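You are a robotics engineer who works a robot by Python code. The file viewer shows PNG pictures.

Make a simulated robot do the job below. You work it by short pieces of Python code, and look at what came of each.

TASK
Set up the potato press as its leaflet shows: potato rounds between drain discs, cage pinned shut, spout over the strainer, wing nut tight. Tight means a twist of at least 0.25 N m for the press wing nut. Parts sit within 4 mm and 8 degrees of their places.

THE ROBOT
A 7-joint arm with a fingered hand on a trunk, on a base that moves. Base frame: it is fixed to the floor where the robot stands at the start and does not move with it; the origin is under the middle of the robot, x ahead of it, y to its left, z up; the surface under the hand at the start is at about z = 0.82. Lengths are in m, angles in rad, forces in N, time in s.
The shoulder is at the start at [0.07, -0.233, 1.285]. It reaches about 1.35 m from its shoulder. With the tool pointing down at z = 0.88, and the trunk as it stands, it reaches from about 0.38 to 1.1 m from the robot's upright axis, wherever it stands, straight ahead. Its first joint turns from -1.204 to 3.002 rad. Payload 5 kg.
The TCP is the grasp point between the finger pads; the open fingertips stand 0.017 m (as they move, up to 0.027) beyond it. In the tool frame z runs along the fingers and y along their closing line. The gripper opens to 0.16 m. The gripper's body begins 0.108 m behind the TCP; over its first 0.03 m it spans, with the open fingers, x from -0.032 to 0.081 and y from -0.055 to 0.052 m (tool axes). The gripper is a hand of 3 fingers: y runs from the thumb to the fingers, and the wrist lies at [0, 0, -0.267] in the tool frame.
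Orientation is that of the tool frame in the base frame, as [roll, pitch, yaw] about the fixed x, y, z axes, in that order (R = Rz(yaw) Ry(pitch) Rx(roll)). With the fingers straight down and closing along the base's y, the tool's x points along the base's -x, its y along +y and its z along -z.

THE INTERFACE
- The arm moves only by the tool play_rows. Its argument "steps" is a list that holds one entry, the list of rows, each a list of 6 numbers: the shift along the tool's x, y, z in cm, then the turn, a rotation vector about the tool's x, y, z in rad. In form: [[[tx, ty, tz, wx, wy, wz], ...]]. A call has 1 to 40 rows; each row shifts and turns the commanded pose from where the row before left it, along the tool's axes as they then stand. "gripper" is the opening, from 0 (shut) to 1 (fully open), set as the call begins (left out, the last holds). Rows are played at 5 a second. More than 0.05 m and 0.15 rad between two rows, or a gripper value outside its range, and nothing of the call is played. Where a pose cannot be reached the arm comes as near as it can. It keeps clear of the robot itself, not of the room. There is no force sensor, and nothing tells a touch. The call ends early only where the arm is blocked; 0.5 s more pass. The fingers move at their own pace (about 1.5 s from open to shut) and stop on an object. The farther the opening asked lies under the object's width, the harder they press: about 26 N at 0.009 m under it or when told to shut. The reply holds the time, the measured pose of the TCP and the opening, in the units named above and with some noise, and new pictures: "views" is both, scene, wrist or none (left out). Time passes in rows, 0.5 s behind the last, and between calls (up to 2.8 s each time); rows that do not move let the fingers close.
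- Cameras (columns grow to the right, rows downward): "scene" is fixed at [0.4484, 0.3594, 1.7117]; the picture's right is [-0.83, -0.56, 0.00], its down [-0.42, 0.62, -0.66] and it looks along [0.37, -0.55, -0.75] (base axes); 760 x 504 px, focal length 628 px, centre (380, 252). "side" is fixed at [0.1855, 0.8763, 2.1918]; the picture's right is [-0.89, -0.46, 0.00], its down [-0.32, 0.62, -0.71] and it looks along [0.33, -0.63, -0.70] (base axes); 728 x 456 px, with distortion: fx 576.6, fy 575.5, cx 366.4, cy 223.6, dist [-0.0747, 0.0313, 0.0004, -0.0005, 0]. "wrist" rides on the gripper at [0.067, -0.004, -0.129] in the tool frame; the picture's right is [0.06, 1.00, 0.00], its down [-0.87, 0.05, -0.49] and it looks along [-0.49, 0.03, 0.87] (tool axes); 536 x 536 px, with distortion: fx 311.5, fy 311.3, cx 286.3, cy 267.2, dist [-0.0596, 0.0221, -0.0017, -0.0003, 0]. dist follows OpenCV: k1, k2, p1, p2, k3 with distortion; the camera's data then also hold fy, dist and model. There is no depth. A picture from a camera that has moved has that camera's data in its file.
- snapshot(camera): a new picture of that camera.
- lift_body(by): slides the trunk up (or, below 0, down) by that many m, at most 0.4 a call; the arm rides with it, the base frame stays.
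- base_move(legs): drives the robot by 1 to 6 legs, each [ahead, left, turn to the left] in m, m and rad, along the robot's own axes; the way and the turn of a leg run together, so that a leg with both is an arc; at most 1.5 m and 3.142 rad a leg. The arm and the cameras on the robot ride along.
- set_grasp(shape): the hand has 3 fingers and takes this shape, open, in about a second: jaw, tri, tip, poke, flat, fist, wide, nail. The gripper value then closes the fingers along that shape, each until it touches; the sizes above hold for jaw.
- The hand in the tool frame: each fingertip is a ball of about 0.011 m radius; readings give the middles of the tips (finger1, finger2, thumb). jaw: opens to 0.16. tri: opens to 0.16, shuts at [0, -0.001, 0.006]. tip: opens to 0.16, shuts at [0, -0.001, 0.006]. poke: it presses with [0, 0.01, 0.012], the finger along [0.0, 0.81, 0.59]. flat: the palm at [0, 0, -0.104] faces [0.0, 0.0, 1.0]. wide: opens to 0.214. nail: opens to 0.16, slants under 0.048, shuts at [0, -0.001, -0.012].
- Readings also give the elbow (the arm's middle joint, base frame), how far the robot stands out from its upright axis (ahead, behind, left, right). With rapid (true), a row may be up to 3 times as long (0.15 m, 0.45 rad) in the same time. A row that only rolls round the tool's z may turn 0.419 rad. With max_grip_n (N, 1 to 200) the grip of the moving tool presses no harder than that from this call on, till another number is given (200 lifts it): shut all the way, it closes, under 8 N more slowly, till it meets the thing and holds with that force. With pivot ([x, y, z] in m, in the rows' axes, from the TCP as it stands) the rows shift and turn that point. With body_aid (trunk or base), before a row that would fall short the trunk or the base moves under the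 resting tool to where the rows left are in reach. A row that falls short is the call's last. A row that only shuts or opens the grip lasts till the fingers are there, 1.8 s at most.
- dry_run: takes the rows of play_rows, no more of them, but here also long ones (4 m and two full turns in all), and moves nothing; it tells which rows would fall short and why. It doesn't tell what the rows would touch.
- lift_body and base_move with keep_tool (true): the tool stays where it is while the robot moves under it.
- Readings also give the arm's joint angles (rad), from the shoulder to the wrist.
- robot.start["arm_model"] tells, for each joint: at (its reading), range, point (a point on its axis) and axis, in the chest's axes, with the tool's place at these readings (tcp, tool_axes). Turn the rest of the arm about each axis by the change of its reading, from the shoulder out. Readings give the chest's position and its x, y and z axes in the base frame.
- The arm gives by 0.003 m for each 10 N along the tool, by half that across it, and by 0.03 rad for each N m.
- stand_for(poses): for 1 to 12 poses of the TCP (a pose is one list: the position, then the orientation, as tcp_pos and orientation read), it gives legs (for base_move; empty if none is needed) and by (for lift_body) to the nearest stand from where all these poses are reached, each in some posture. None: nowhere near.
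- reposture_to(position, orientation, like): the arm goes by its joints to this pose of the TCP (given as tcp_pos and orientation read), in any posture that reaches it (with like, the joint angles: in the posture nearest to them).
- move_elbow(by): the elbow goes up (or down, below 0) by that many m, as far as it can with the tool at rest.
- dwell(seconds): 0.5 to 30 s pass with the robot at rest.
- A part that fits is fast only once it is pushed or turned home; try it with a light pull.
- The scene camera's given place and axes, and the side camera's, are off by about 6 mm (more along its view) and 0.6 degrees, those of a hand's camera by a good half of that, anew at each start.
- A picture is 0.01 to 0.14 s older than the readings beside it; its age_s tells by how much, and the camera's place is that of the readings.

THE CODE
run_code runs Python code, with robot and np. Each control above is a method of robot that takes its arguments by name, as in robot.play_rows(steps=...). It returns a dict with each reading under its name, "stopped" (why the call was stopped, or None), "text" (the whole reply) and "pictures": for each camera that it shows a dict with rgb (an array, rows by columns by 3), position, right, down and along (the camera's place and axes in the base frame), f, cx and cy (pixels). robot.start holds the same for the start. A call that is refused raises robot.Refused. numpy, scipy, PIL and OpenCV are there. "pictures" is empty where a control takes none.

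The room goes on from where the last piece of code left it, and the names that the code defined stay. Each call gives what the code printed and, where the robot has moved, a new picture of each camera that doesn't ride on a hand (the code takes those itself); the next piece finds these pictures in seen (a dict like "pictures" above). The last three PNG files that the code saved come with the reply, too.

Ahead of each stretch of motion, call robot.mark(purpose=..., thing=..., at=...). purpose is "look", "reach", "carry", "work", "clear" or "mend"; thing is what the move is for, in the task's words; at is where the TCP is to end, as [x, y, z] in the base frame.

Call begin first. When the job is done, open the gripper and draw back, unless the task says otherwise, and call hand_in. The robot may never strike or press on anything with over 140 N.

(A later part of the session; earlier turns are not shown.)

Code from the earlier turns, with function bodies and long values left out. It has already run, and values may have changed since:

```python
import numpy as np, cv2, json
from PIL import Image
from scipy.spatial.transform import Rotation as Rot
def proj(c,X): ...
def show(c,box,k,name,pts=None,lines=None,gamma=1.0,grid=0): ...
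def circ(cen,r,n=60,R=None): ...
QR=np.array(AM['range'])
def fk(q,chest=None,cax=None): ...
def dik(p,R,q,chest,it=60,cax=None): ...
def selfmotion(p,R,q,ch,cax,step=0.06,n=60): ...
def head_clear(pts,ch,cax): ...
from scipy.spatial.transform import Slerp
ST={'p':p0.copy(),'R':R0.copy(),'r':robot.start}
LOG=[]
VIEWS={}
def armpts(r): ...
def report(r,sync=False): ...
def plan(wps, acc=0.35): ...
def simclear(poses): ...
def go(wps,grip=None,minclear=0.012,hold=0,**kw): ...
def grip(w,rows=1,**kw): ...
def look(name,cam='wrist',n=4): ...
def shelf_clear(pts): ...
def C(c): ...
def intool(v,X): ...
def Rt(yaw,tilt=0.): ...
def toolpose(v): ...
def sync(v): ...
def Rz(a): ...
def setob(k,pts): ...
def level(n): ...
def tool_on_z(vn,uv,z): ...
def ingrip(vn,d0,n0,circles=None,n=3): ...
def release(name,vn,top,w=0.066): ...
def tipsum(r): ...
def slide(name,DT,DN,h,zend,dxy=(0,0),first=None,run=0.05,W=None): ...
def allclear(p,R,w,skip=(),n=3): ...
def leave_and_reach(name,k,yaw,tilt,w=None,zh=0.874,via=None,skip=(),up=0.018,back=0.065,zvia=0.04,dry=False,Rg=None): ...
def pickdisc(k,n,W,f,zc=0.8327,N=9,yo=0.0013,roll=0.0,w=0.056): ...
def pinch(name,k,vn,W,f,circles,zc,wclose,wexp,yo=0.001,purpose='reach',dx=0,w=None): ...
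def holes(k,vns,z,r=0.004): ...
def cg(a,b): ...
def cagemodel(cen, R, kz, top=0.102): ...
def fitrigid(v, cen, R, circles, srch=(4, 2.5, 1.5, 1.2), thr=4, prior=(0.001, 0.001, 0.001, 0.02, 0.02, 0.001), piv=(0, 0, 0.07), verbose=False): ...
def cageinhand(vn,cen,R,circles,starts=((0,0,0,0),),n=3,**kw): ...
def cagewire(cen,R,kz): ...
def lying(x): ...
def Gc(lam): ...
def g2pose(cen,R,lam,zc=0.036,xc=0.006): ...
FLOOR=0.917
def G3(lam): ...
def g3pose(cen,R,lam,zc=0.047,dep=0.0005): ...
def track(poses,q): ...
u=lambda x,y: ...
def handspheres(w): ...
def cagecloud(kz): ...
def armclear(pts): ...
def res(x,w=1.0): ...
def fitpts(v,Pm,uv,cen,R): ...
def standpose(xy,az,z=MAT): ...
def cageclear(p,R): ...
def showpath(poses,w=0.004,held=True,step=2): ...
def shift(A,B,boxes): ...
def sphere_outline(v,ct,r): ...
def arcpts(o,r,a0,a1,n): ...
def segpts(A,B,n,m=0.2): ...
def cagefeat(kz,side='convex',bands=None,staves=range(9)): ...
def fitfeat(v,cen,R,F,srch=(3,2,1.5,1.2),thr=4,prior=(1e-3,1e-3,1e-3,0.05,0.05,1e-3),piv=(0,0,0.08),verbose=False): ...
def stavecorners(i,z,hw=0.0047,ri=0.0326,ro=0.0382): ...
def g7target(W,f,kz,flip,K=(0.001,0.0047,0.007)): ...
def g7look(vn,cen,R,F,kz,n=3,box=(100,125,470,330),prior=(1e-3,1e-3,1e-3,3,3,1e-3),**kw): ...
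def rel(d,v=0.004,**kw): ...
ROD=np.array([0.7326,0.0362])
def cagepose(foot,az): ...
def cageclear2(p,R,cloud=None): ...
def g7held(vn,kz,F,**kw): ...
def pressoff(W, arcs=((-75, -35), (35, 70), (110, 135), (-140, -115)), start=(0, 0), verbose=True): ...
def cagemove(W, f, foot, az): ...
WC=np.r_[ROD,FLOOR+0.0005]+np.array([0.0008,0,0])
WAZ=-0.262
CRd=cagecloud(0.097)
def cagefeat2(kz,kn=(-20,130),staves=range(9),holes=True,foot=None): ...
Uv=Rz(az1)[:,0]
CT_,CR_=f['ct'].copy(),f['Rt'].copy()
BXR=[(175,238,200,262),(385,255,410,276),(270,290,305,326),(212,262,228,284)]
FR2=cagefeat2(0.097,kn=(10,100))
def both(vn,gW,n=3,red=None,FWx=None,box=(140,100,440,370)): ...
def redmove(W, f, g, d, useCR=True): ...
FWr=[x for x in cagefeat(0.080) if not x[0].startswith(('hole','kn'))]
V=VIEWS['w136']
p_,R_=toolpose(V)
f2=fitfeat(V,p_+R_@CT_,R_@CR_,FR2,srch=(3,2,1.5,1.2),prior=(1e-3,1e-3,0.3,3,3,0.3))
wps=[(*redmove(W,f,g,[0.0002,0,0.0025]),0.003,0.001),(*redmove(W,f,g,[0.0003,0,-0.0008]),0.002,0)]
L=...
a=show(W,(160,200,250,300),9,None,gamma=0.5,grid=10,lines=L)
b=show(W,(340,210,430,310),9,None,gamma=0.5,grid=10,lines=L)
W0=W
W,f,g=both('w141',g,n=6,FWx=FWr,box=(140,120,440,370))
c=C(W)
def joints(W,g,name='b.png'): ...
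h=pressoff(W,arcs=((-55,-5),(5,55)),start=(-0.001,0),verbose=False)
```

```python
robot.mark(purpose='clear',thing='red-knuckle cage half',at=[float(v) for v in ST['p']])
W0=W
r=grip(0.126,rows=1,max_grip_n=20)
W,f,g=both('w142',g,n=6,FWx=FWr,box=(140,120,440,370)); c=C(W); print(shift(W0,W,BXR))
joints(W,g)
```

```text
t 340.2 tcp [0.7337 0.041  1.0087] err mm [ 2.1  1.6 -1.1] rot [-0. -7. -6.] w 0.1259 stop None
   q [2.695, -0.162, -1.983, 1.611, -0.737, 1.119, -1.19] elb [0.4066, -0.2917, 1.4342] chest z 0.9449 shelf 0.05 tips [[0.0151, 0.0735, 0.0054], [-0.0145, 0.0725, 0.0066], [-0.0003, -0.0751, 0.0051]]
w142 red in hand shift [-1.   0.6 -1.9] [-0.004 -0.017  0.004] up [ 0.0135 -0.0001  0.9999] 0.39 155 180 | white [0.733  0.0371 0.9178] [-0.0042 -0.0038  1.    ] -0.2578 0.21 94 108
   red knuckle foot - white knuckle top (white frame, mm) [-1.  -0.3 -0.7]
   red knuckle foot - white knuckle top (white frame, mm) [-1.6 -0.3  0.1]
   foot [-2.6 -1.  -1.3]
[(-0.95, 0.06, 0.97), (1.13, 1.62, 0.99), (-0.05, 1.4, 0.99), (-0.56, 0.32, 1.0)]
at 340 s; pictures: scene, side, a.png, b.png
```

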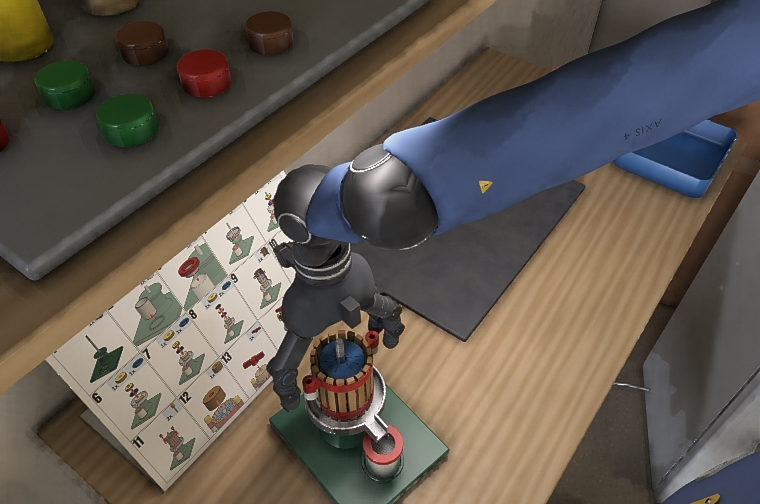

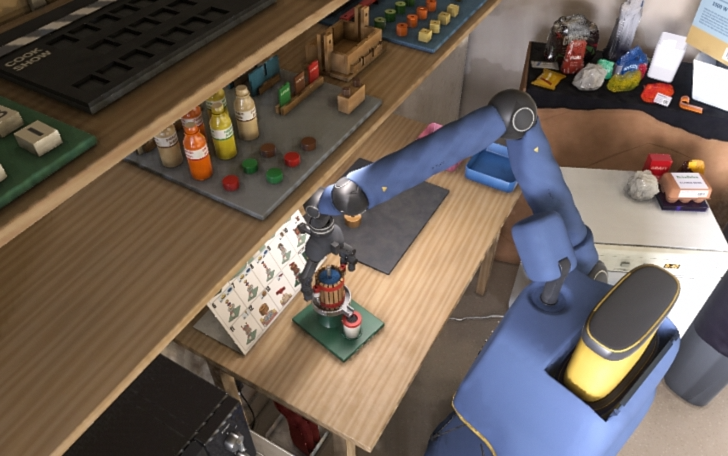

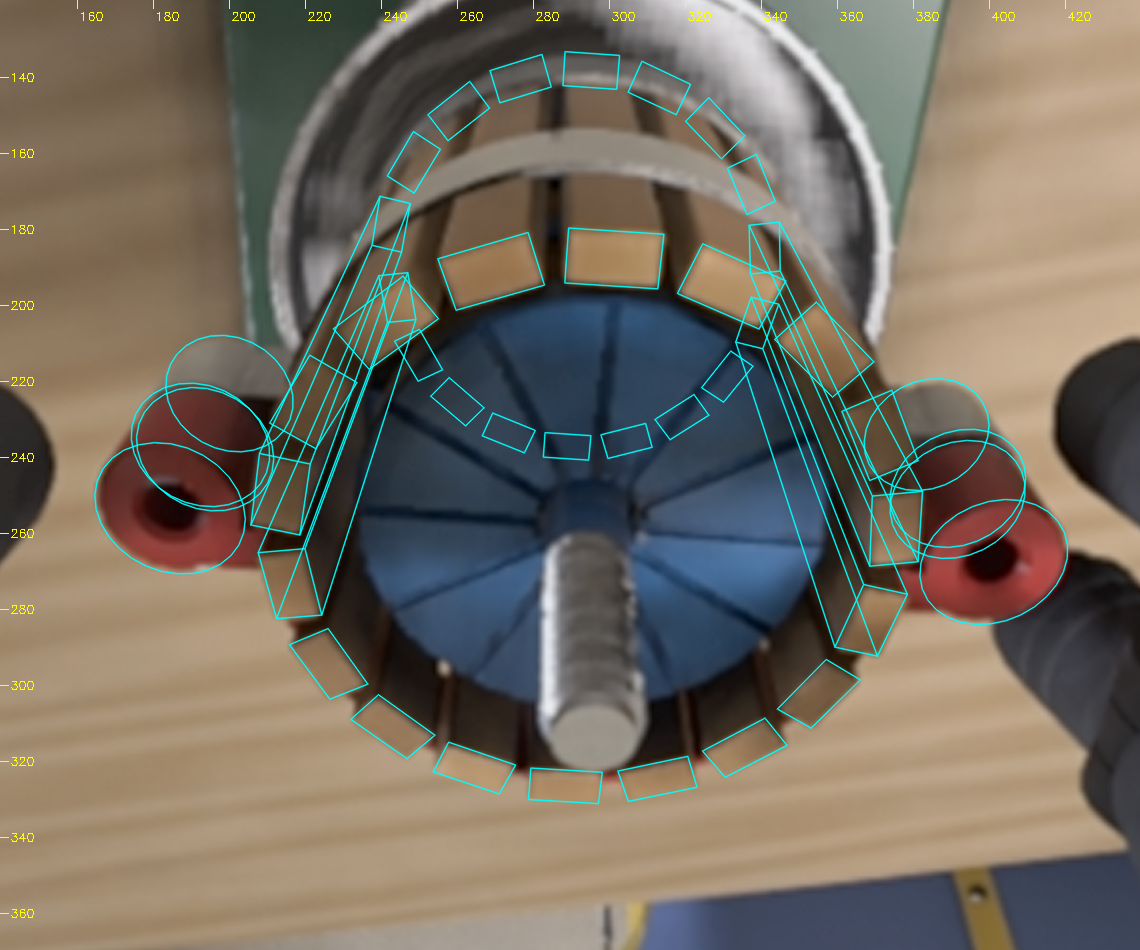

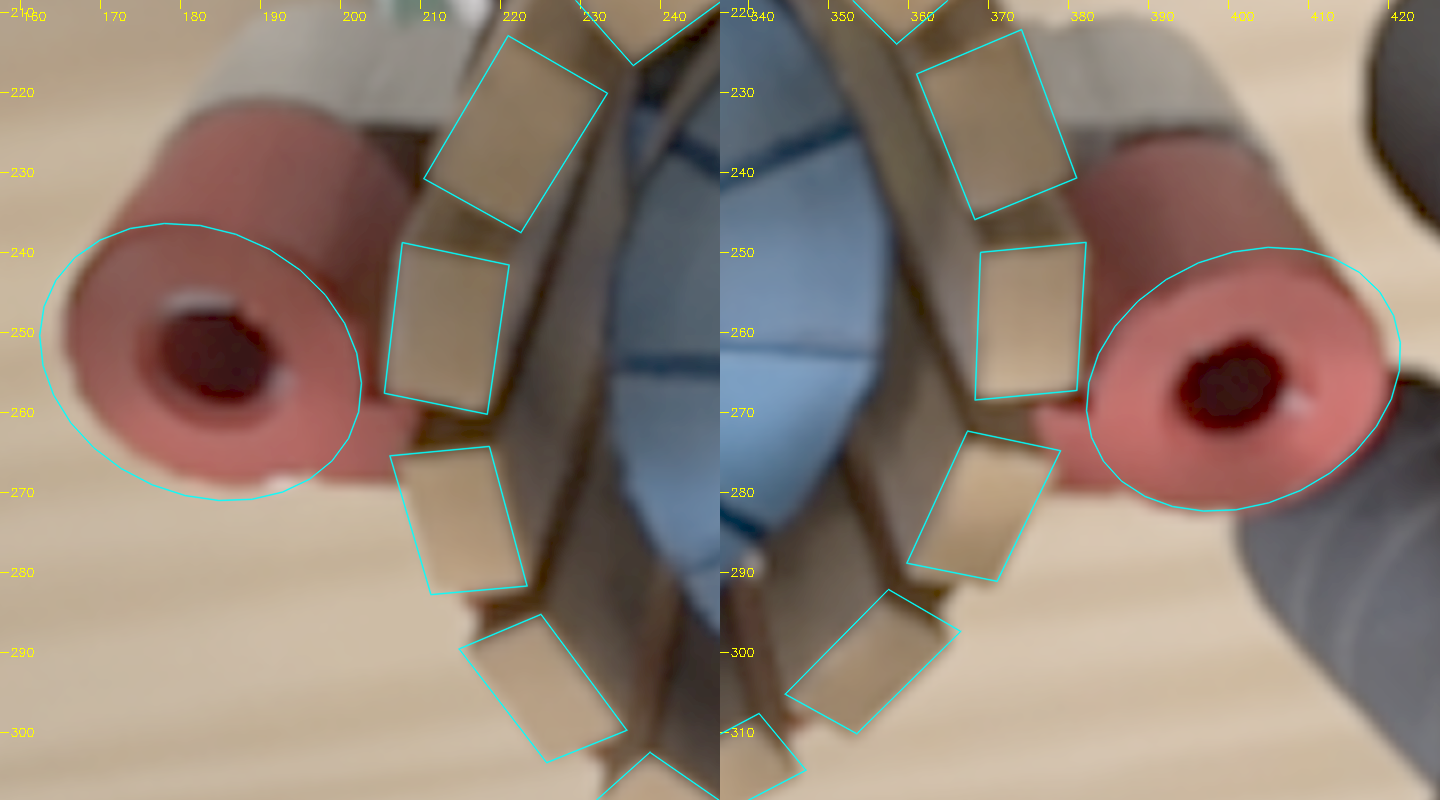

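```python
RCp=WC+np.array([0.0,0,0]); setob('rcage',CRd@Rz(WAZ+np.pi).T+WC)
q0=np.array(ST['r']['joint angles']); ch=np.array(ST['r']['chest position']); cax=np.array(ST['r']['chest axes'])
KL=WC+Rz(WAZ)@[0,0.05,0.097]; KR=WC+Rz(WAZ)@[0,-0.05,0.097]; print(KL,KR)
T={'pinL':(np.r_[KL[:2],1.056],Rt(1.31)),'pinR':(np.r_[KR[:2],1.056],Rt(1.31)),'block':(np.r_[ROD,1.073],Rt(1.31)),'pick1':(np.array([0.839,-0.6115,0.87]),Rt(1.5)),'pick1up':(np.array([0.839,-0.6115,0.925]),Rt(1.5)),'pickB':(np.array([0.867,-0.338,0.848]),Rt(1.0)),'pickN':(np.array([0.861,-0.457,0.835]),Rt(1.5))}
for dz in (0,-0.05,-0.08,-0.11,-0.14):
    c2=ch+[0,0,dz]; print('trunk',dz)
    for k,(p_,R_) in T.items():
        q=q0.copy(); Rm=Slerp([0,1],Rot.from_matrix([ST['R'],R_]))
        for t in np.linspace(0.1,1,10): q,e=dik(ST['p']+(p_-ST['p'])*t,Rm(t).as_matrix(),q,ch+[0,0,dz*t],cax=cax)
        pts=fk(q,c2,cax)[2]; ss=selfmotion(p_,R_,q,c2,cax,0.08,25); sc=[shelf_clear(fk(x,c2,cax)[2]) for x in ss] or [0]
        print('  ',k,q.round(2),round(e,4),'elb',pts[3].round(2),'shelf',round(shelf_clear(pts),3),round(min(sc),3),round(max(sc),3),'arm',round(armclear(pts),3))
```

```text
[0.7464 0.0845 1.0145] [ 0.7204 -0.0121  1.0145]
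trunk 0
   pinL [ 2.59 -0.22 -1.77  1.42 -1.25  1.05  0.06] 0.0 elb [ 0.45 -0.27  1.4 ] shelf 0.007 -0.001 0.022 arm 0.179
   pinR [ 2.6  -0.04 -1.78  1.62 -1.22  1.01  0.09] 0.0 elb [ 0.43 -0.37  1.42] shelf 0.012 0.002 0.026 arm 0.179
   block [ 2.62 -0.13 -1.78  1.5  -1.25  1.06  0.05] 0.0 elb [ 0.44 -0.31  1.42] shelf -0.003 -0.011 0.011 arm 0.179
   pick1 [ 2.46  0.4  -2.57  1.58 -1.01  0.79 -0.85] 0.0 elb [ 0.4  -0.63  1.33] shelf 0.116 0.116 0.148 arm 0.167
   pick1up [ 2.5   0.38 -2.57  1.52 -1.08  0.87 -0.91] 0.0 elb [ 0.39 -0.61  1.35] shelf 0.083 0.083 0.104 arm 0.173
   pickB [ 2.33  0.23 -2.18  1.67 -1.09  0.7   0.03] 0.0 elb [ 0.49 -0.55  1.31] shelf 0.116 0.09 0.16 arm 0.176
   pickN [ 2.39  0.3  -2.4   1.67 -0.97  0.72 -0.58] 0.0 elb [ 0.45 -0.59  1.33] shelf 0.122 0.109 0.177 arm 0.125
trunk -0.05
   pinL [ 2.68 -0.25 -1.83  1.32 -1.3   1.17 -0.05] 0.0 elb [ 0.42 -0.24  1.37] shelf 0.017 0.01 0.031 arm 0.163
   pinR [ 2.67 -0.06 -1.82  1.53 -1.26  1.11 -0.02] 0.0 elb [ 0.4  -0.34  1.39] shelf 0.021 0.013 0.035 arm 0.163
   block [ 2.7  -0.16 -1.84  1.4  -1.29  1.17 -0.07] 0.0 elb [ 0.4  -0.28  1.39] shelf 0.006 -0.002 0.02 arm 0.163
   pick1 [ 2.5   0.38 -2.57  1.53 -1.07  0.86 -0.91] 0.0 elb [ 0.39 -0.61  1.3 ] shelf 0.135 0.135 0.158 arm 0.144
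   pick1up [ 2.54  0.35 -2.56  1.46 -1.16  0.94 -1.  ] 0.0 elb [ 0.39 -0.59  1.32] shelf 0.101 0.101 0.113 arm 0.148
   pickB [ 2.39  0.22 -2.18  1.62 -1.13  0.77 -0.01] 0.0 elb [ 0.47 -0.54  1.29] shelf 0.138 0.115 0.169 arm 0.153
   pickN [ 2.45  0.29 -2.4   1.63 -1.01  0.8  -0.62] 0.0 elb [ 0.44 -0.57  1.3 ] shelf 0.143 0.132 0.184 arm 0.125
trunk -0.08
   pinL [ 2.73 -0.28 -1.89  1.26 -1.32  1.26 -0.14] 0.0 elb [ 0.4  -0.22  1.35] shelf 0.025 0.021 0.036 arm 0.159
   pinR [ 2.72 -0.08 -1.86  1.48 -1.29  1.17 -0.09] 0.0 elb [ 0.38 -0.32  1.37] shelf 0.026 0.018 0.041 arm 0.159
   block [ 2.75 -0.19 -1.9   1.34 -1.32  1.26 -0.15] 0.0 elb [ 0.38 -0.26  1.37] shelf 0.013 0.008 0.026 arm 0.159
   pick1 [ 2.52  0.36 -2.57  1.49 -1.12  0.9  -0.95] 0.0 elb [ 0.39 -0.6   1.28] shelf 0.146 0.146 0.163 arm 0.131
   pick1up [ 2.55  0.33 -2.56  1.41 -1.22  0.97 -1.06] 0.0 elb [ 0.38 -0.58  1.3 ] shelf 0.111 0.111 0.118 arm 0.135
   pickB [ 2.42  0.21 -2.19  1.59 -1.15  0.82 -0.04] 0.0 elb [ 0.46 -0.53  1.27] shelf 0.15 0.131 0.178 arm 0.141
   pickN [ 2.48  0.27 -2.41  1.61 -1.03  0.85 -0.65] 0.0 elb [ 0.43 -0.56  1.28] shelf 0.156 0.146 0.187 arm 0.125
trunk -0.11
   pinL [ 2.8  -0.32 -1.98  1.19 -1.33  1.38 -0.23] 0.0 elb [ 0.38 -0.19  1.32] shelf 0.036 0.033 0.042 arm 0.158
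   pinR [ 2.78 -0.11 -1.92  1.41 -1.32  1.26 -0.18] 0.0 elb [ 0.36 -0.3   1.35] shelf 0.032 0.027 0.046 arm 0.158
   block [ 2.82 -0.23 -1.99  1.27 -1.34  1.37 -0.25] 0.0 elb [ 0.36 -0.23  1.34] shelf 0.021 0.017 0.032 arm 0.158
   pick1 [ 2.54  0.35 -2.56  1.45 -1.17  0.94 -1.01] 0.0 elb [ 0.39 -0.59  1.26] shelf 0.157 0.157 0.169 arm 0.116
   pick1up [ 2.56  0.31 -2.56  1.35 -1.29  1.01 -1.14] 0.0 elb [ 0.39 -0.57  1.27] shelf 0.122 0.122 0.126 arm 0.123
   pickB [ 2.45  0.19 -2.2   1.56 -1.18  0.86 -0.08] 0.0 elb [ 0.46 -0.52  1.25] shelf 0.162 0.146 0.181 arm 0.132
   pickN [ 2.51  0.26 -2.42  1.57 -1.05  0.9  -0.68] 0.0 elb [ 0.42 -0.55  1.26] shelf 0.168 0.161 0.194 arm 0.125
trunk -0.14
   pinL [ 2.88 -0.37 -2.1   1.13 -1.31  1.53 -0.31] 0.0 elb [ 0.35 -0.15  1.29] shelf 0.049 0.045 0.051 arm 0.158
   pinR [ 2.84 -0.16 -2.01  1.35 -1.34  1.36 -0.28] 0.0 elb [ 0.34 -0.26  1.33] shelf 0.04 0.036 0.051 arm 0.158
   block [ 2.9  -0.29 -2.12  1.21 -1.32  1.51 -0.35] 0.0 elb [ 0.33 -0.19  1.31] shelf 0.033 0.033 0.037 arm 0.158
   pick1 [ 2.55  0.33 -2.56  1.4  -1.23  0.98 -1.07] 0.0 elb [ 0.39 -0.58  1.24] shelf 0.168 0.168 0.174 arm 0.105
   pick1up [ 2.56  0.28 -2.56  1.28 -1.39  1.05 -1.24] 0.0 elb [ 0.39 -0.56  1.25] shelf 0.134 0.134 0.134 arm 0.112
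   pickB [ 2.48  0.18 -2.21  1.52 -1.21  0.91 -0.12] 0.0 elb [ 0.45 -0.5   1.23] shelf 0.174 0.161 0.19 arm 0.124
   pickN [ 2.54  0.24 -2.44  1.54 -1.07  0.95 -0.71] 0.0 elb [ 0.41 -0.53  1.25] shelf 0.18 0.175 0.198 arm 0.118
at 340 s; pictures: none, as the robot has not moved
```

```python
print('now',round(head_clear(armpts(ST['r']),ch,cax),3),'min so far',min(round(head_clear(armpts(r),np.array(r['chest position']),np.array(r['chest axes'])),3) for r,_,_ in LOG))
for dz in (-0.08,-0.10,-0.12):
    c2=ch+[0,0,dz]; out=[]
    for k,(p_,R_) in T.items():
        q=q0.copy(); Rm=Slerp([0,1],Rot.from_matrix([ST['R'],R_]))
        for t in np.linspace(0.1,1,10): q,e=dik(ST['p']+(p_-ST['p'])*t,Rm(t).as_matrix(),q,ch+[0,0,dz*t],cax=cax)
        out.append((k,round(float(head_clear(fk(q,c2,cax)[2],c2,cax)),3)))
    print(dz,out)
# best earlier views of the pins
cand=[]
for k,v in VIEWS.items():
    if v['name']!='wrist': continue
    c_=C(v); X=np.array([0.8405,-0.589,0.88]); u=proj(c_,X)[0]; d=(X-c_['position'])@np.array(c_['along'])
    if d>0 and 40<u[0]<496 and 40<u[1]<330: cand.append((round(float(np.linalg.norm(X-c_['position'])),3),k,u.round()))
cand.sort(key=lambda x:x[0]); print(cand[:8])
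ims=[show(VIEWS[k],(u[0]-70,u[1]-50,u[0]+70,u[1]+60),5,None,gamma=0.7) for _,k,u in cand[:4]]
Image.fromarray(np.vstack([np.hstack(ims[:2]),np.hstack(ims[2:4])])).save('a.png')
S=look('s143','scene',8); show(S,(140,375,290,480),8,'b.png')
```

```text
now 0.03 min so far 0.017
-0.08 [('pinL', -0.021), ('pinR', 0.044), ('block', 0.003), ('pick1', 0.169), ('pick1up', 0.161), ('pickB', 0.142), ('pickN', 0.152)]
-0.1 [('pinL', -0.036), ('pinR', 0.034), ('block', -0.011), ('pick1', 0.166), ('pick1up', 0.158), ('pickB', 0.138), ('pickN', 0.149)]
-0.12 [('pinL', -0.053), ('pinR', 0.022), ('block', -0.025), ('pick1', 0.163), ('pick1up', 0.155), ('pickB', 0.134), ('pickN', 0.146)]
[(0.098, 'w81', array([460., 151.])), (0.112, 'w82', array([436., 144.])), (0.112, 'w83', array([436., 144.])), (0.14, 'w80', array([407., 144.]))]
at 340 s; pictures: a.png, b.png
```

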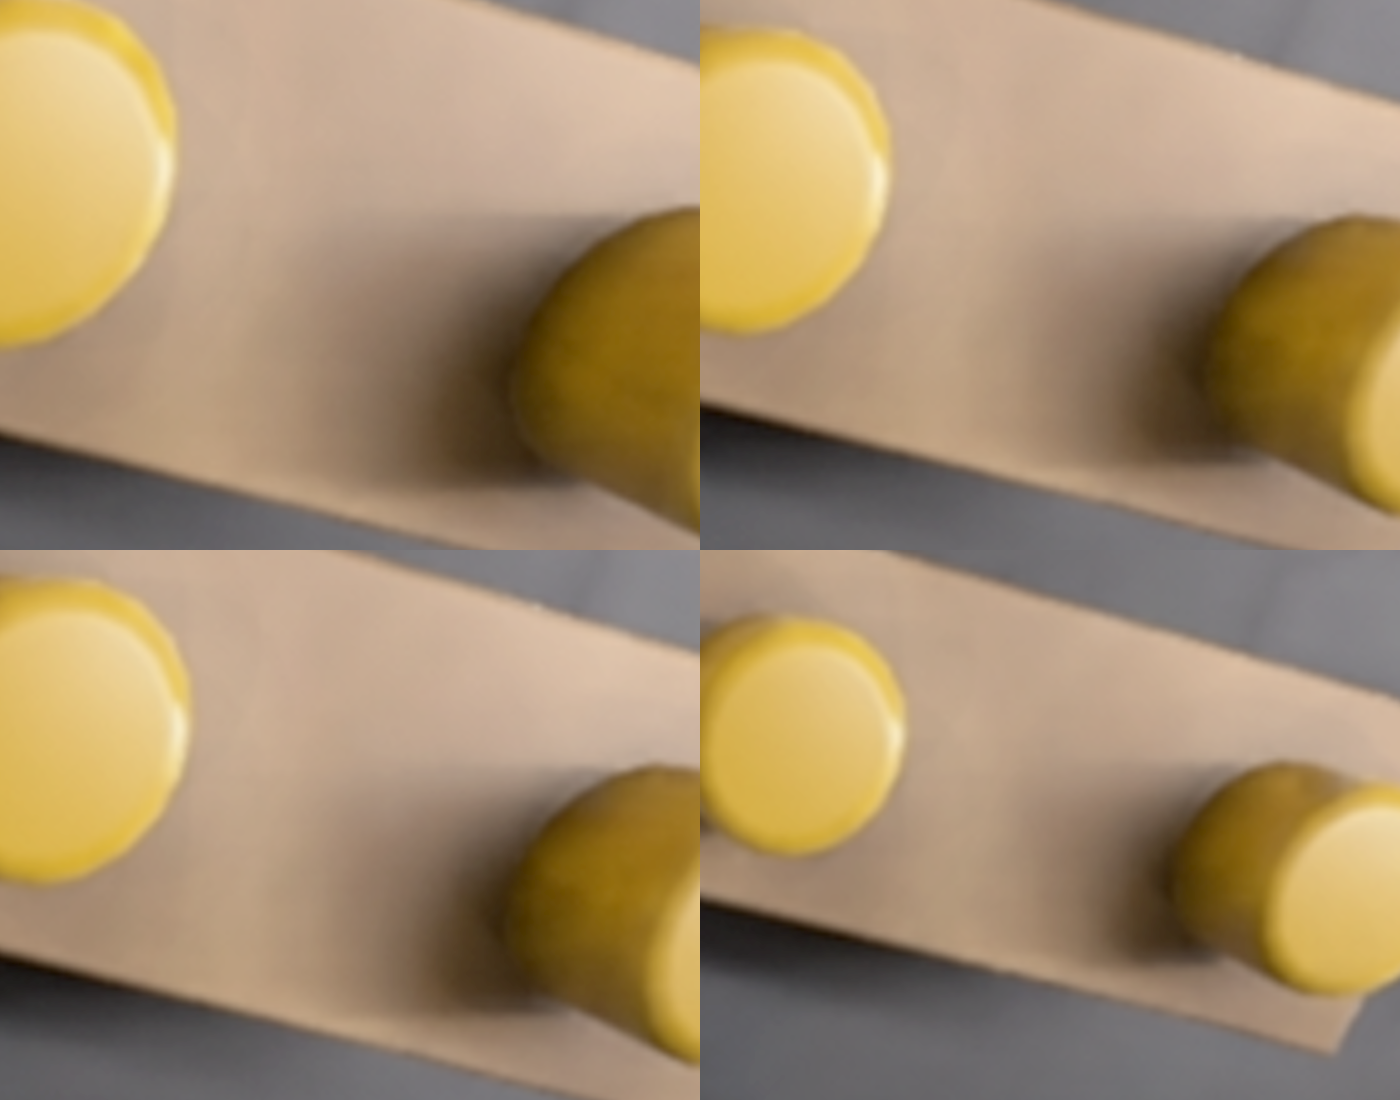

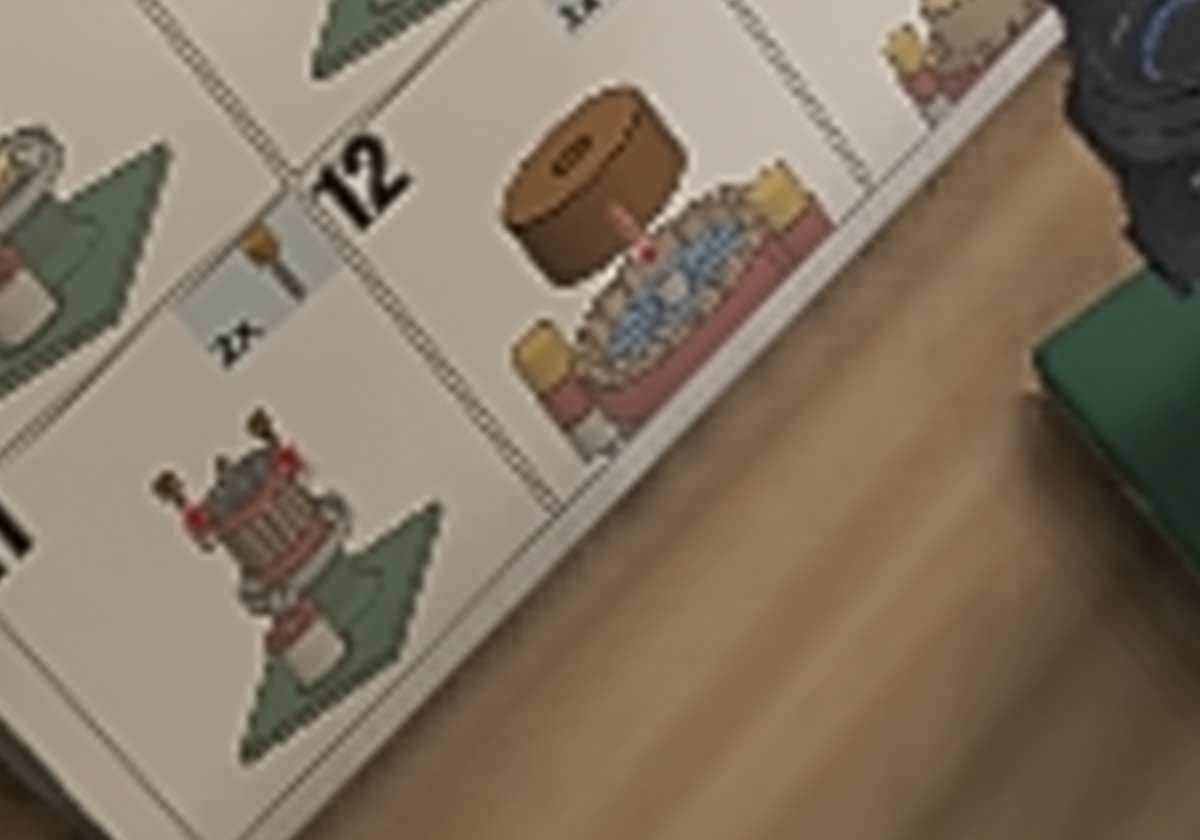

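```python
import itertools,time
T={'pinL':(np.r_[KL[:2],1.056],Rt(1.31)),'pinR':(np.r_[KR[:2],1.056],Rt(1.31)),'block':(np.r_[ROD,1.073],Rt(1.31)),'pick1':(np.array([0.839,-0.6115,0.87]),Rt(1.5)),'pick1up':(np.array([0.839,-0.6115,0.925]),Rt(1.5)),'pickN':(np.array([0.861,-0.457,0.835]),Rt(1.5))}
def stance(dx,dy,dh,dz):
    c2=ch+[dx,dy,dz]; ca=cax@Rz(dh).T; return c2,ca
def evalst(dx,dy,dh,dz,verbose=False):
    c2,ca=stance(dx,dy,dh,dz); sh=9; hd=9; jm=9; q=q0.copy()
    for k in ('block','pinL','pinR','pickN','pick1up','pick1'):
        p_,R_=T[k]; pa_,Ra_=fk(q,c2,ca)[:2]; Rm=Slerp([0,1],Rot.from_matrix([Ra_,R_]))
        for t in (0.25,0.5,0.75,1): q,e=dik(pa_+(p_-pa_)*t,Rm(t).as_matrix(),q,c2,it=20,cax=ca)
        if e>1e-3: return None
        pts=fk(q,c2,ca)[2]; s_=shelf_clear(pts); h_=head_clear(pts,c2,ca); m=np.minimum(q-QR[:,0],QR[:,1]-q)
        sh=min(sh,s_); hd=min(hd,h_); jm=min(jm,np.sort(m)[1])
        if verbose: print('  ',k,q.round(2),'elb',pts[3].round(2),'shelf',round(s_,3),'head',round(h_,3),'arm',round(armclear(pts),3))
    return round(sh,3),round(hd,3),round(jm,2)
t0=time.time(); out=[]
for dx,dy,dh,dz in itertools.product((0,-0.05),(0,0.06,0.12),(0,0.15,0.3),(-0.08,-0.11,-0.14)):
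    r_=evalst(dx,dy,dh,dz)
    if r_: out.append(((dx,dy,dh,dz),r_))
out.sort(key=lambda x:-min(x[1][0],x[1][1]+0.005))
for o in out[:25]: print(o[0],[float(v) for v in o[1]])
print(time.time()-t0)
```

```text
(0, 0.06, 0, -0.08) [0.01, 0.013, 0.13]
(0, 0, 0.15, -0.08) [0.009, 0.023, 0.1]
(0, 0, 0.15, -0.11) [0.017, 0.002, 0.03]
(0, 0.06, 0.15, -0.08) [0.007, 0.054, 0.01]
(0, 0.12, 0, -0.08) [0.007, 0.043, 0.02]
(-0.05, 0, 0.15, -0.08) [0.013, 0.001, 0.08]
(0, 0.06, 0, -0.11) [0.017, -0.007, 0.05]
(-0.05, 0.06, 0, -0.08) [0.014, -0.011, 0.06]
(0, 0, 0, -0.08) [0.013, -0.022, 0.16]
(-0.05, 0, 0.15, -0.11) [0.023, -0.024, 0.0]
(0, 0, 0, -0.11) [0.022, -0.044, 0.14]
(-0.05, 0, 0, -0.08) [0.019, -0.045, 0.16]
(-0.05, 0, 0, -0.11) [0.03, -0.066, 0.09]
(0, 0, 0, -0.14) [0.033, -0.069, 0.08]
4.924274206161499
at 340 s; pictures: none, as the robot has not moved
```

```python
T={'pinL':(np.r_[KL[:2],1.051],Rt(1.31)),'pinR':(np.r_[KR[:2],1.051],Rt(1.31)),'block':(np.r_[ROD,1.055],Rt(1.31)),'pick1':(np.array([0.839,-0.6115,0.872]),Rt(1.5)),'pick1up':(np.array([0.839,-0.6115,0.915]),Rt(1.5)),'pickN':(np.array([0.861,-0.457,0.835]),Rt(1.5))}
out=[]
for dx,dy,dh,dz in itertools.product((0,-0.03),(0,0.03,0.06),(0,0.08,0.15,0.22),(-0.04,-0.06,-0.08,-0.10)):
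    r_=evalst(dx,dy,dh,dz)
    if r_: out.append(((dx,dy,dh,dz),r_))
out.sort(key=lambda x:-min(x[1][0],x[1][1]+0.005))
for o in out[:20]: print(o[0],[float(v) for v in o[1]])
evalst(0,0,0.15,-0.08,True)
evalst(0,0,0.15,-0.09,True)
evalst(0,0,0,-0.05,True)
```

```text
(-0.03, 0, 0.22, -0.1) [0.026, 0.021, 0.0]
(0, 0.03, 0.15, -0.1) [0.025, 0.031, 0.03]
(0, 0.06, 0.08, -0.1) [0.025, 0.027, 0.05]
(0, 0, 0.22, -0.1) [0.024, 0.034, 0.0]
(-0.03, 0.03, 0.15, -0.1) [0.026, 0.017, 0.02]
(0, 0, 0.15, -0.08) [0.022, 0.026, 0.12]
(0, 0.03, 0.08, -0.08) [0.022, 0.022, 0.14]
(-0.03, 0, 0.22, -0.08) [0.022, 0.034, 0.04]
(-0.03, 0.03, 0.15, -0.08) [0.022, 0.03, 0.06]
(-0.03, 0.06, 0.08, -0.08) [0.022, 0.025, 0.07]
(0, 0.06, 0, -0.08) [0.022, 0.016, 0.16]
(0, 0.06, 0.08, -0.08) [0.021, 0.038, 0.09]
(-0.03, 0.06, 0.15, -0.08) [0.021, 0.044, 0.02]
(0, 0, 0.22, -0.08) [0.02, 0.045, 0.04]
(0, 0.03, 0.15, -0.08) [0.02, 0.042, 0.07]
(0, 0.06, 0.15, -0.08) [0.02, 0.056, 0.02]
(-0.03, 0.03, 0.22, -0.08) [0.02, 0.049, 0.0]
(0, 0, 0.08, -0.06) [0.019, 0.016, 0.21]
(-0.03, 0, 0.15, -0.06) [0.019, 0.024, 0.15]
(-0.03, 0.03, 0.08, -0.06) [0.019, 0.021, 0.16]
   block [ 2.7  -0.06 -1.91  1.46 -1.33  1.16 -0.04] elb [ 0.43 -0.3   1.36] shelf 0.022 head 0.054 arm 0.16
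   pinL [ 2.69 -0.15 -1.93  1.36 -1.33  1.19 -0.05] elb [ 0.44 -0.25  1.36] shelf 0.024 head 0.026 arm 0.16
   pinR [ 2.69  0.04 -1.9   1.56 -1.33  1.12 -0.03] elb [ 0.42 -0.35  1.37] shelf 0.026 head 0.081 arm 0.16
   pickN [ 2.49  0.48 -2.38  1.68 -1.2   0.75 -0.68] elb [ 0.45 -0.61  1.26] shelf 0.162 head 0.186 arm 0.125
   pick1up [ 2.6   0.53 -2.57  1.5  -1.35  0.86 -1.07] elb [ 0.39 -0.63  1.28] shelf 0.119 head 0.192 arm 0.124
   pick1 [ 2.57  0.57 -2.54  1.56 -1.3   0.79 -1.  ] elb [ 0.4  -0.65  1.26] shelf 0.149 head 0.2 arm 0.116
   block [ 2.71 -0.07 -1.93  1.44 -1.34  1.19 -0.07] elb [ 0.42 -0.29  1.36] shelf 0.024 head 0.05 arm 0.159
   pinL [ 2.71 -0.16 -1.95  1.34 -1.34  1.22 -0.08] elb [ 0.43 -0.24  1.35] shelf 0.027 head 0.02 arm 0.159
   pinR [ 2.71  0.03 -1.91  1.54 -1.34  1.15 -0.06] elb [ 0.41 -0.35  1.36] shelf 0.028 head 0.078 arm 0.159
   pickN [ 2.51  0.47 -2.39  1.67 -1.2   0.77 -0.69] elb [ 0.44 -0.61  1.25] shelf 0.165 head 0.184 arm 0.121
   pick1up [ 2.6   0.52 -2.57  1.48 -1.37  0.87 -1.09] elb [ 0.39 -0.63  1.27] shelf 0.123 head 0.191 arm 0.119
   pick1 [ 2.57  0.56 -2.54  1.54 -1.32  0.8  -1.02] elb [ 0.4  -0.65  1.25] shelf 0.153 head 0.199 arm 0.111
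   block [ 2.66 -0.15 -1.81  1.44 -1.28  1.12 -0.03] elb [ 0.42 -0.29  1.38] shelf 0.018 head 0.029 arm 0.163
   pinL [ 2.67 -0.24 -1.83  1.33 -1.28  1.16 -0.03] elb [ 0.42 -0.24  1.37] shelf 0.021 head -0.001 arm 0.163
   pinR [ 2.65 -0.05 -1.8   1.54 -1.28  1.09 -0.02] elb [ 0.41 -0.35  1.38] shelf 0.023 head 0.056 arm 0.163
   pickN [ 2.4   0.33 -2.31  1.62 -1.12  0.76 -0.67] elb [ 0.44 -0.59  1.28] shelf 0.151 head 0.166 arm 0.125
   pick1up [ 2.51  0.38 -2.51  1.46 -1.21  0.89 -1.01] elb [ 0.39 -0.61  1.31] shelf 0.109 head 0.171 arm 0.145
   pick1 [ 2.47  0.41 -2.49  1.51 -1.17  0.83 -0.95] elb [ 0.39 -0.63  1.29] shelf 0.138 head 0.178 arm 0.14
at 340 s; pictures: none, as the robot has not moved
```

```python
sync(W); pa,Ra=ST['p'].copy(),ST['R'].copy()
P1=np.array([0.839,-0.6115,0.8905]); P2=np.array([0.8422,-0.5662,0.8905]); PYAW=1.50
w1=[(pa+[0,0,0.024]+Ra[:,1]*0.002,Ra,0.012,0.010),(pa+[0,0,0.024]+Uv*0.078,Ra,0.028,0.025),(np.array([0.64,-0.04,1.028]),Rt(2.8),0.035,0)]
po=plan(w1); print([allclear(p_,R_,0.13,n=1)[0] for p_,R_ in po]); print(simclear(po))
sv=(ST['p'].copy(),ST['R'].copy()); ST['p'],ST['R']=w1[-1][:2]
Rp=Rt(PYAW); ph=np.r_[P2[:2],0.995]-Rp[:,1]*0.0055
w2=[(np.array([0.69,-0.25,1.012]),Rt(2.25),0.045,0.08),(ph,Rp,0.045,0)]
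po2=plan(w2); ST['p'],ST['R']=sv
tr=track(po+po2,np.array(ST['r']['joint angles']))
for i in range(len(po),len(po)+len(po2),2):
    p_,R_=(po+po2)[i]; print(i,p_.round(3),tr[i][0].round(2),round(tr[i][1],4),round(tr[i][2],3),allclear(p_,R_,0.13,n=1))
print(tr[-1][0],tr[-1][1])
```

```text
[(5.0, 'rcage'), (6.8, 'rcage'), (7.0, 'rcage'), (20.4, 'rcage'), (44.5, 'rcage'), (37.9, 'rcage'), (21.8, 'rcage'), (16.0, 'rcage'), (15.6, 'rcage'), (16.1, 'rcage')]
(np.float64(0.036), np.float64(0.019), array([ 2.76,  0.06, -1.89,  1.89, -0.79,  1.03, -1.06]), np.float64(0.0))
10 [ 0.642 -0.048  1.027] [ 2.76  0.08 -1.91  1.91 -0.8   1.03 -1.06] 0.0 0.085 [(13.8, 'rcage')]
12 [ 0.653 -0.095  1.024] [ 2.76  0.13 -1.96  1.93 -0.83  1.01 -1.02] 0.0 0.08 [(14.8, 'rcage')]
14 [ 0.673 -0.177  1.018] [ 2.75  0.21 -2.05  1.95 -0.89  0.98 -0.96] 0.0 0.067 [(85.3, 'rcage')]
16 [ 0.698 -0.259  1.012] [ 2.73  0.27 -2.16  1.93 -0.95  0.96 -0.92] 0.0 0.053 [(181.4, 'leaflet')]
18 [ 0.734 -0.338  1.007] [ 2.71  0.3  -2.27  1.86 -1.    0.95 -0.93] 0.0 0.042 [(134.5, 'block')]
20 [ 0.773 -0.416  1.003] [ 2.67  0.31 -2.38  1.76 -1.04  0.95 -0.93] 0.0 0.035 [(127.3, 'block')]
22 [ 0.81  -0.491  0.999] [ 2.63  0.31 -2.47  1.63 -1.08  0.96 -0.92] 0.0 0.033 [(121.7, 'pin2')]
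24 [ 0.835 -0.542  0.996] [ 2.59  0.3  -2.53  1.52 -1.1   0.97 -0.92] 0.0 0.034 [(107.2, 'pin2')]
26 [ 0.847 -0.565  0.995] [ 2.57  0.29 -2.56  1.47 -1.11  0.98 -0.92] 0.0 0.035 [(105.7, 'pin2')]
[ 2.5635  0.2906 -2.5637  1.4646 -1.1158  0.9858 -0.9235] 9.817498281507441e-06
at 340 s; pictures: none, as the robot has not moved
```

```python
w1=[(pa+[0,0,0.021]+Ra[:,1]*0.002,Ra,0.012,0.008),(pa+[0,0,0.034]+Uv*0.07,Ra,0.026,0)]
po=plan(w1); print([allclear(p_,R_,0.13,n=1)[0] for p_,R_ in po])
robot.mark(purpose='clear',thing='red-knuckle cage half',at=[float(v) for v in w1[-1][0]])
go(w1,grip=0.132)
w2=[(np.array([0.645,-0.07,1.04]),Rt(2.7),0.04,0.05),(np.array([0.70,-0.27,1.01]),Rt(2.2),0.045,0.08),(ph,Rp,0.045,0)]
po=plan(w2); print([[allclear(p_,R_,w,n=1)[0][0] for w in (0.13,0.08,0.022)] for p_,R_ in po[:8]])
robot.mark(purpose='reach',thing='first yellow pin',at=[float(ph[0]),float(ph[1]),0.872])
go(w2,grip=0.022)
r=robot.lift_body(by=-0.09); print(r['text']); report(r,sync=True)
W=look('w144',n=4); c=C(W); p,Rw=toolpose(W)
L=[proj(c,circ(P,0.008)) for P in (P1,P2)]+[proj(c,circ(P-[0,0,0.0185],0.008)) for P in (P1,P2)]
show(W,(180,60,400,340),4,'a.png',gamma=0.8,lines=L,grid=20)
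```

```text
[(5.1, 'rcage'), (6.1, 'rcage'), (6.7, 'rcage'), (17.5, 'rcage'), (31.9, 'rcage'), (39.9, 'rcage'), (42.7, 'rcage')]
7 rows; clear (np.float64(0.038), np.float64(0.019), array([ 2.75, -0.11, -1.87,  1.69, -0.76,  1.14, -1.11]), np.float64(0.0))
t 342.0 tcp [0.6675 0.0598 1.0432] err mm [ 3.3 -0.6  0.6] rot [-0. -7. -6.] w 0.1307 stop None
   q [2.747, -0.113, -1.874, 1.681, -0.764, 1.141, -1.114] elb [0.3714, -0.3096, 1.4529] chest z 0.9449 shelf 0.056 tips [[0.0157, 0.0761, 0.0068], [-0.0147, 0.0754, 0.0071], [-0.0001, -0.0778, 0.0052]]
[[49.1, 31.4, 29.8], [37.3, 26.2, 33.2], [17.1, 15.7, 32.3], [8.6, 20.7, 36.5], [17.6, 33.7, 47.4], [30.3, 53.9, 63.9], [71.7, 88.2, 96.0], [119.8, 130.8, 134.4]]
20 rows; clear (np.float64(0.032), np.float64(0.032), array([ 2.56,  0.29, -2.55,  1.48, -1.12,  0.98, -0.91]), np.float64(0.0))
t 346.8 tcp [ 0.8459 -0.5684  0.996 ] err mm [-1.8 -1.8  1. ] rot [ 1.  1. -7.] w 0.0214 stop None
   q [2.531, 0.325, -2.457, 1.447, -1.257, 0.932, -0.977] elb [0.3915, -0.5854, 1.3677] chest z 0.9449 shelf 0.039 tips [[0.0155, 0.0209, -0.0109], [-0.0155, 0.0218, -0.0107], [-0.0006, -0.0232, -0.0129]]
clock: 348.5
tcp_pos: [0.8461, -0.5693, 0.9066]
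orientation: [-3.14, 0.001, -1.649]
width: 0.0214
shape: nail
fingertips: [[0.0155, 0.0209, -0.0109], [-0.0155, 0.0218, -0.0107], [-0.0006, -0.0232, -0.0129]]
joint angles: [2.532, 0.325, -2.459, 1.447, -1.257, 0.932, -0.979]
elbow: [0.3879, -0.5873, 1.2804]
trunk travel left (down, up): [-0.245, 0.695]
robot x, y, heading: [0.1388, -0.0824, -0.338]
stands out: [0.916, 0.28, 0.28, 0.492]
chest position: [0.1426, -0.0885, 0.8542]
chest axes: [[0.9431, -0.3325, -0.0042], [0.3326, 0.9431, 0.003], [0.0029, -0.0042, 1.0]]
t 348.5 tcp [ 0.8461 -0.5693  0.9066] err mm [0. 0. 0.] rot [0. 0. 0.] w 0.0214 stop None
   q [2.532, 0.325, -2.459, 1.447, -1.257, 0.932, -0.979] elb [0.3879, -0.5873, 1.2804] chest z 0.8542 shelf 0.127 tips [[0.0155, 0.0209, -0.0109], [-0.0155, 0.0218, -0.0107], [-0.0006, -0.0232, -0.0129]]
at 348 s; pictures: scene, side, a.png
```

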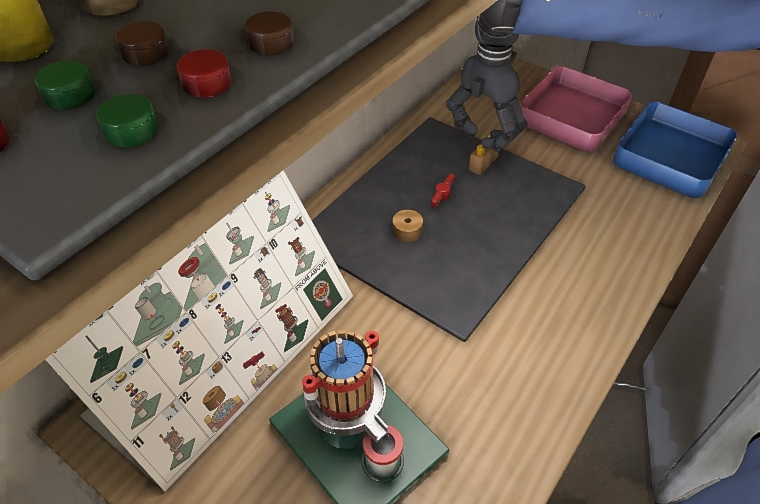

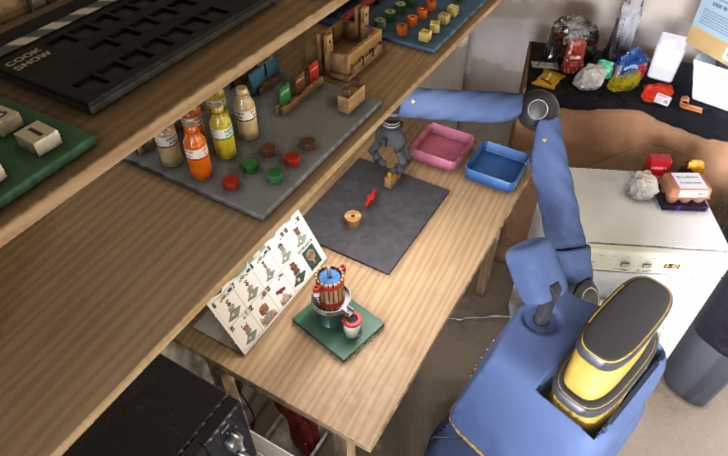

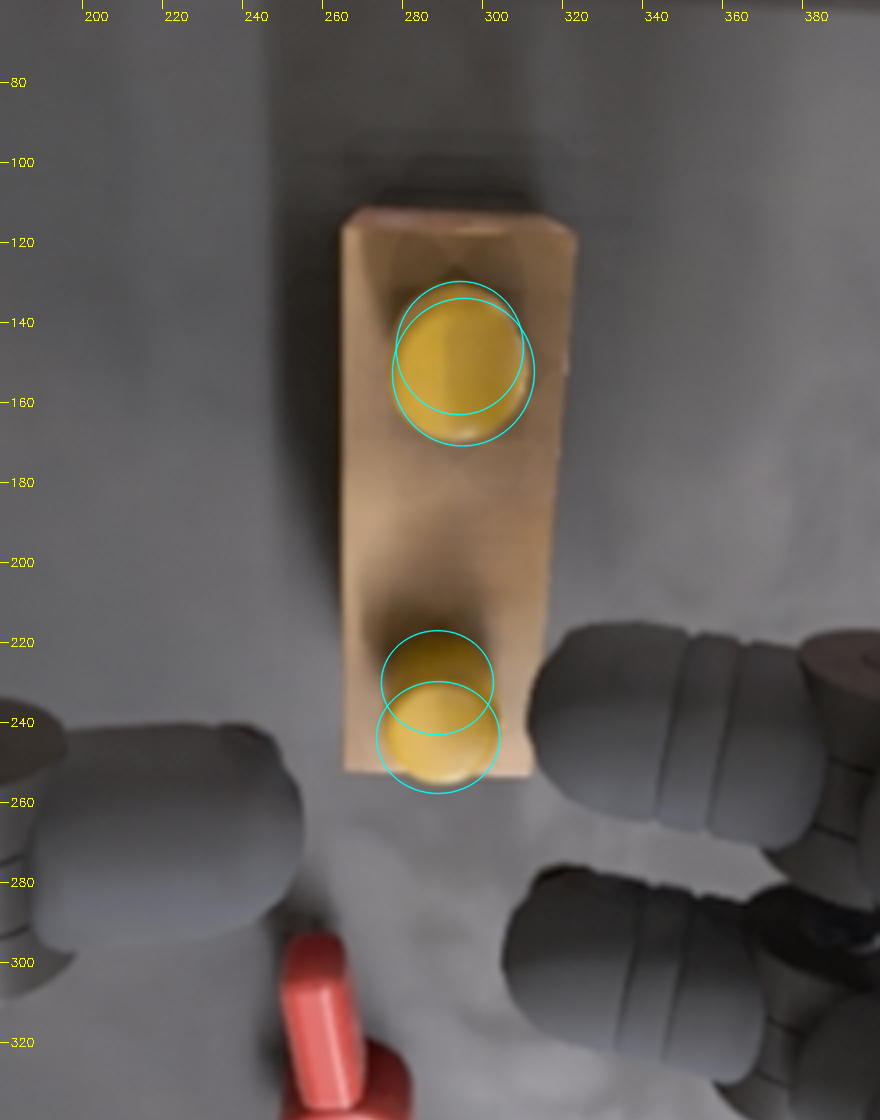

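```python
def pinfeat(W,top,R=np.eye(3),base=True,r=0.0075,h=0.0185,far=85):
    c=C(W); x=(np.array(top)-c['position'])@R; az=np.degrees(np.arctan2(x[1],x[0]))
    F=[('far',)+arcpts((0,0,-0.001),r-0.0002,az-far,az+far,24)]
    if base: F.append(('base',)+arcpts((0,0,-h),r,az+110,az+250,18))
    return F
def pinfit(W,top,base=True,zp=0.5,srch=(4,2.5,1.5,1.2),**kw):
    F=pinfeat(W,top,base=base,**kw); f=fitfeat(W,top,np.eye(3),F,srch=srch,prior=(1e-3,1e-3,zp,50,50,50),piv=(0,0,0))
    f['L']=[proj(C(W),x[1]+f['cen']) for x in F]; f['t']=intool(W,f['cen'])
    print('pin top',f['cen'],'in tool',(f['t']*1000).round(1),f['rms'],f['n'],f['tot']); return f
f=pinfit(W,P2); f1=pinfit(W,P1)
Rw=toolpose(W)[1]; Rc=Rt(PYAW)@Rw.T@ST['R']
KP=np.array([0.0008,0.0062,-0.012-0.0062])   # where the head's top is to show in the tool frame
pg=np.r_[f['cen'][:2],0.8905]-Rt(PYAW)@KP; sync(W); print(pg,ST['p'])
go([(np.r_[pg[:2],pg[2]+0.018],Rc,0.008,0.004),(pg+[0,0,0.0005],Rc,0.006,0)],hold=1)
W=look('w145',n=4); c=C(W); f=pinfit(W,f['cen'],far=60)
tp=ST['r']['fingertips']
L=[sphere_outline(W,np.array(tp[0])+[0.001,0,0],0.0098),sphere_outline(W,np.array(tp[1])+[0.001,0,0],0.0098),sphere_outline(W,np.array(tp[2])+[0.001,0,0],0.011)]
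show(W,(200,180,380,340),6,'a.png',gamma=0.8,lines=f['L']+L,grid=20)
```

```text
pin top [ 0.8417 -0.5651  0.8882] in tool [-1.8  4.  18.6] 0.31 33 42
pin top [ 0.8396 -0.6122  0.896 ] in tool [45.3  2.4 10.8] 0.2 41 42
[ 0.8479 -0.5647  0.8723] [ 0.8455 -0.5672  0.9068]
6 rows; clear (np.float64(0.131), np.float64(0.131), array([ 2.5 ,  0.35, -2.43,  1.49, -1.22,  0.88, -0.93]), np.float64(0.0))
t 350.1 tcp [ 0.8489 -0.566   0.8729] err mm [ 1.  -1.3  0.1] rot [1. 2. 3.] w 0.0216 stop None
   q [2.496, 0.349, -2.433, 1.485, -1.227, 0.878, -0.935] elb [0.3947, -0.6026, 1.2645] chest z 0.8542 shelf 0.15 tips [[0.0157, 0.0211, -0.0115], [-0.0153, 0.0215, -0.0127], [-0.0006, -0.0232, -0.0129]]
pin top [ 0.8409 -0.5672  0.8905] in tool [  1.9   6.9 -17.3] 0.19 40 42
at 350 s; pictures: scene, side, a.png
```

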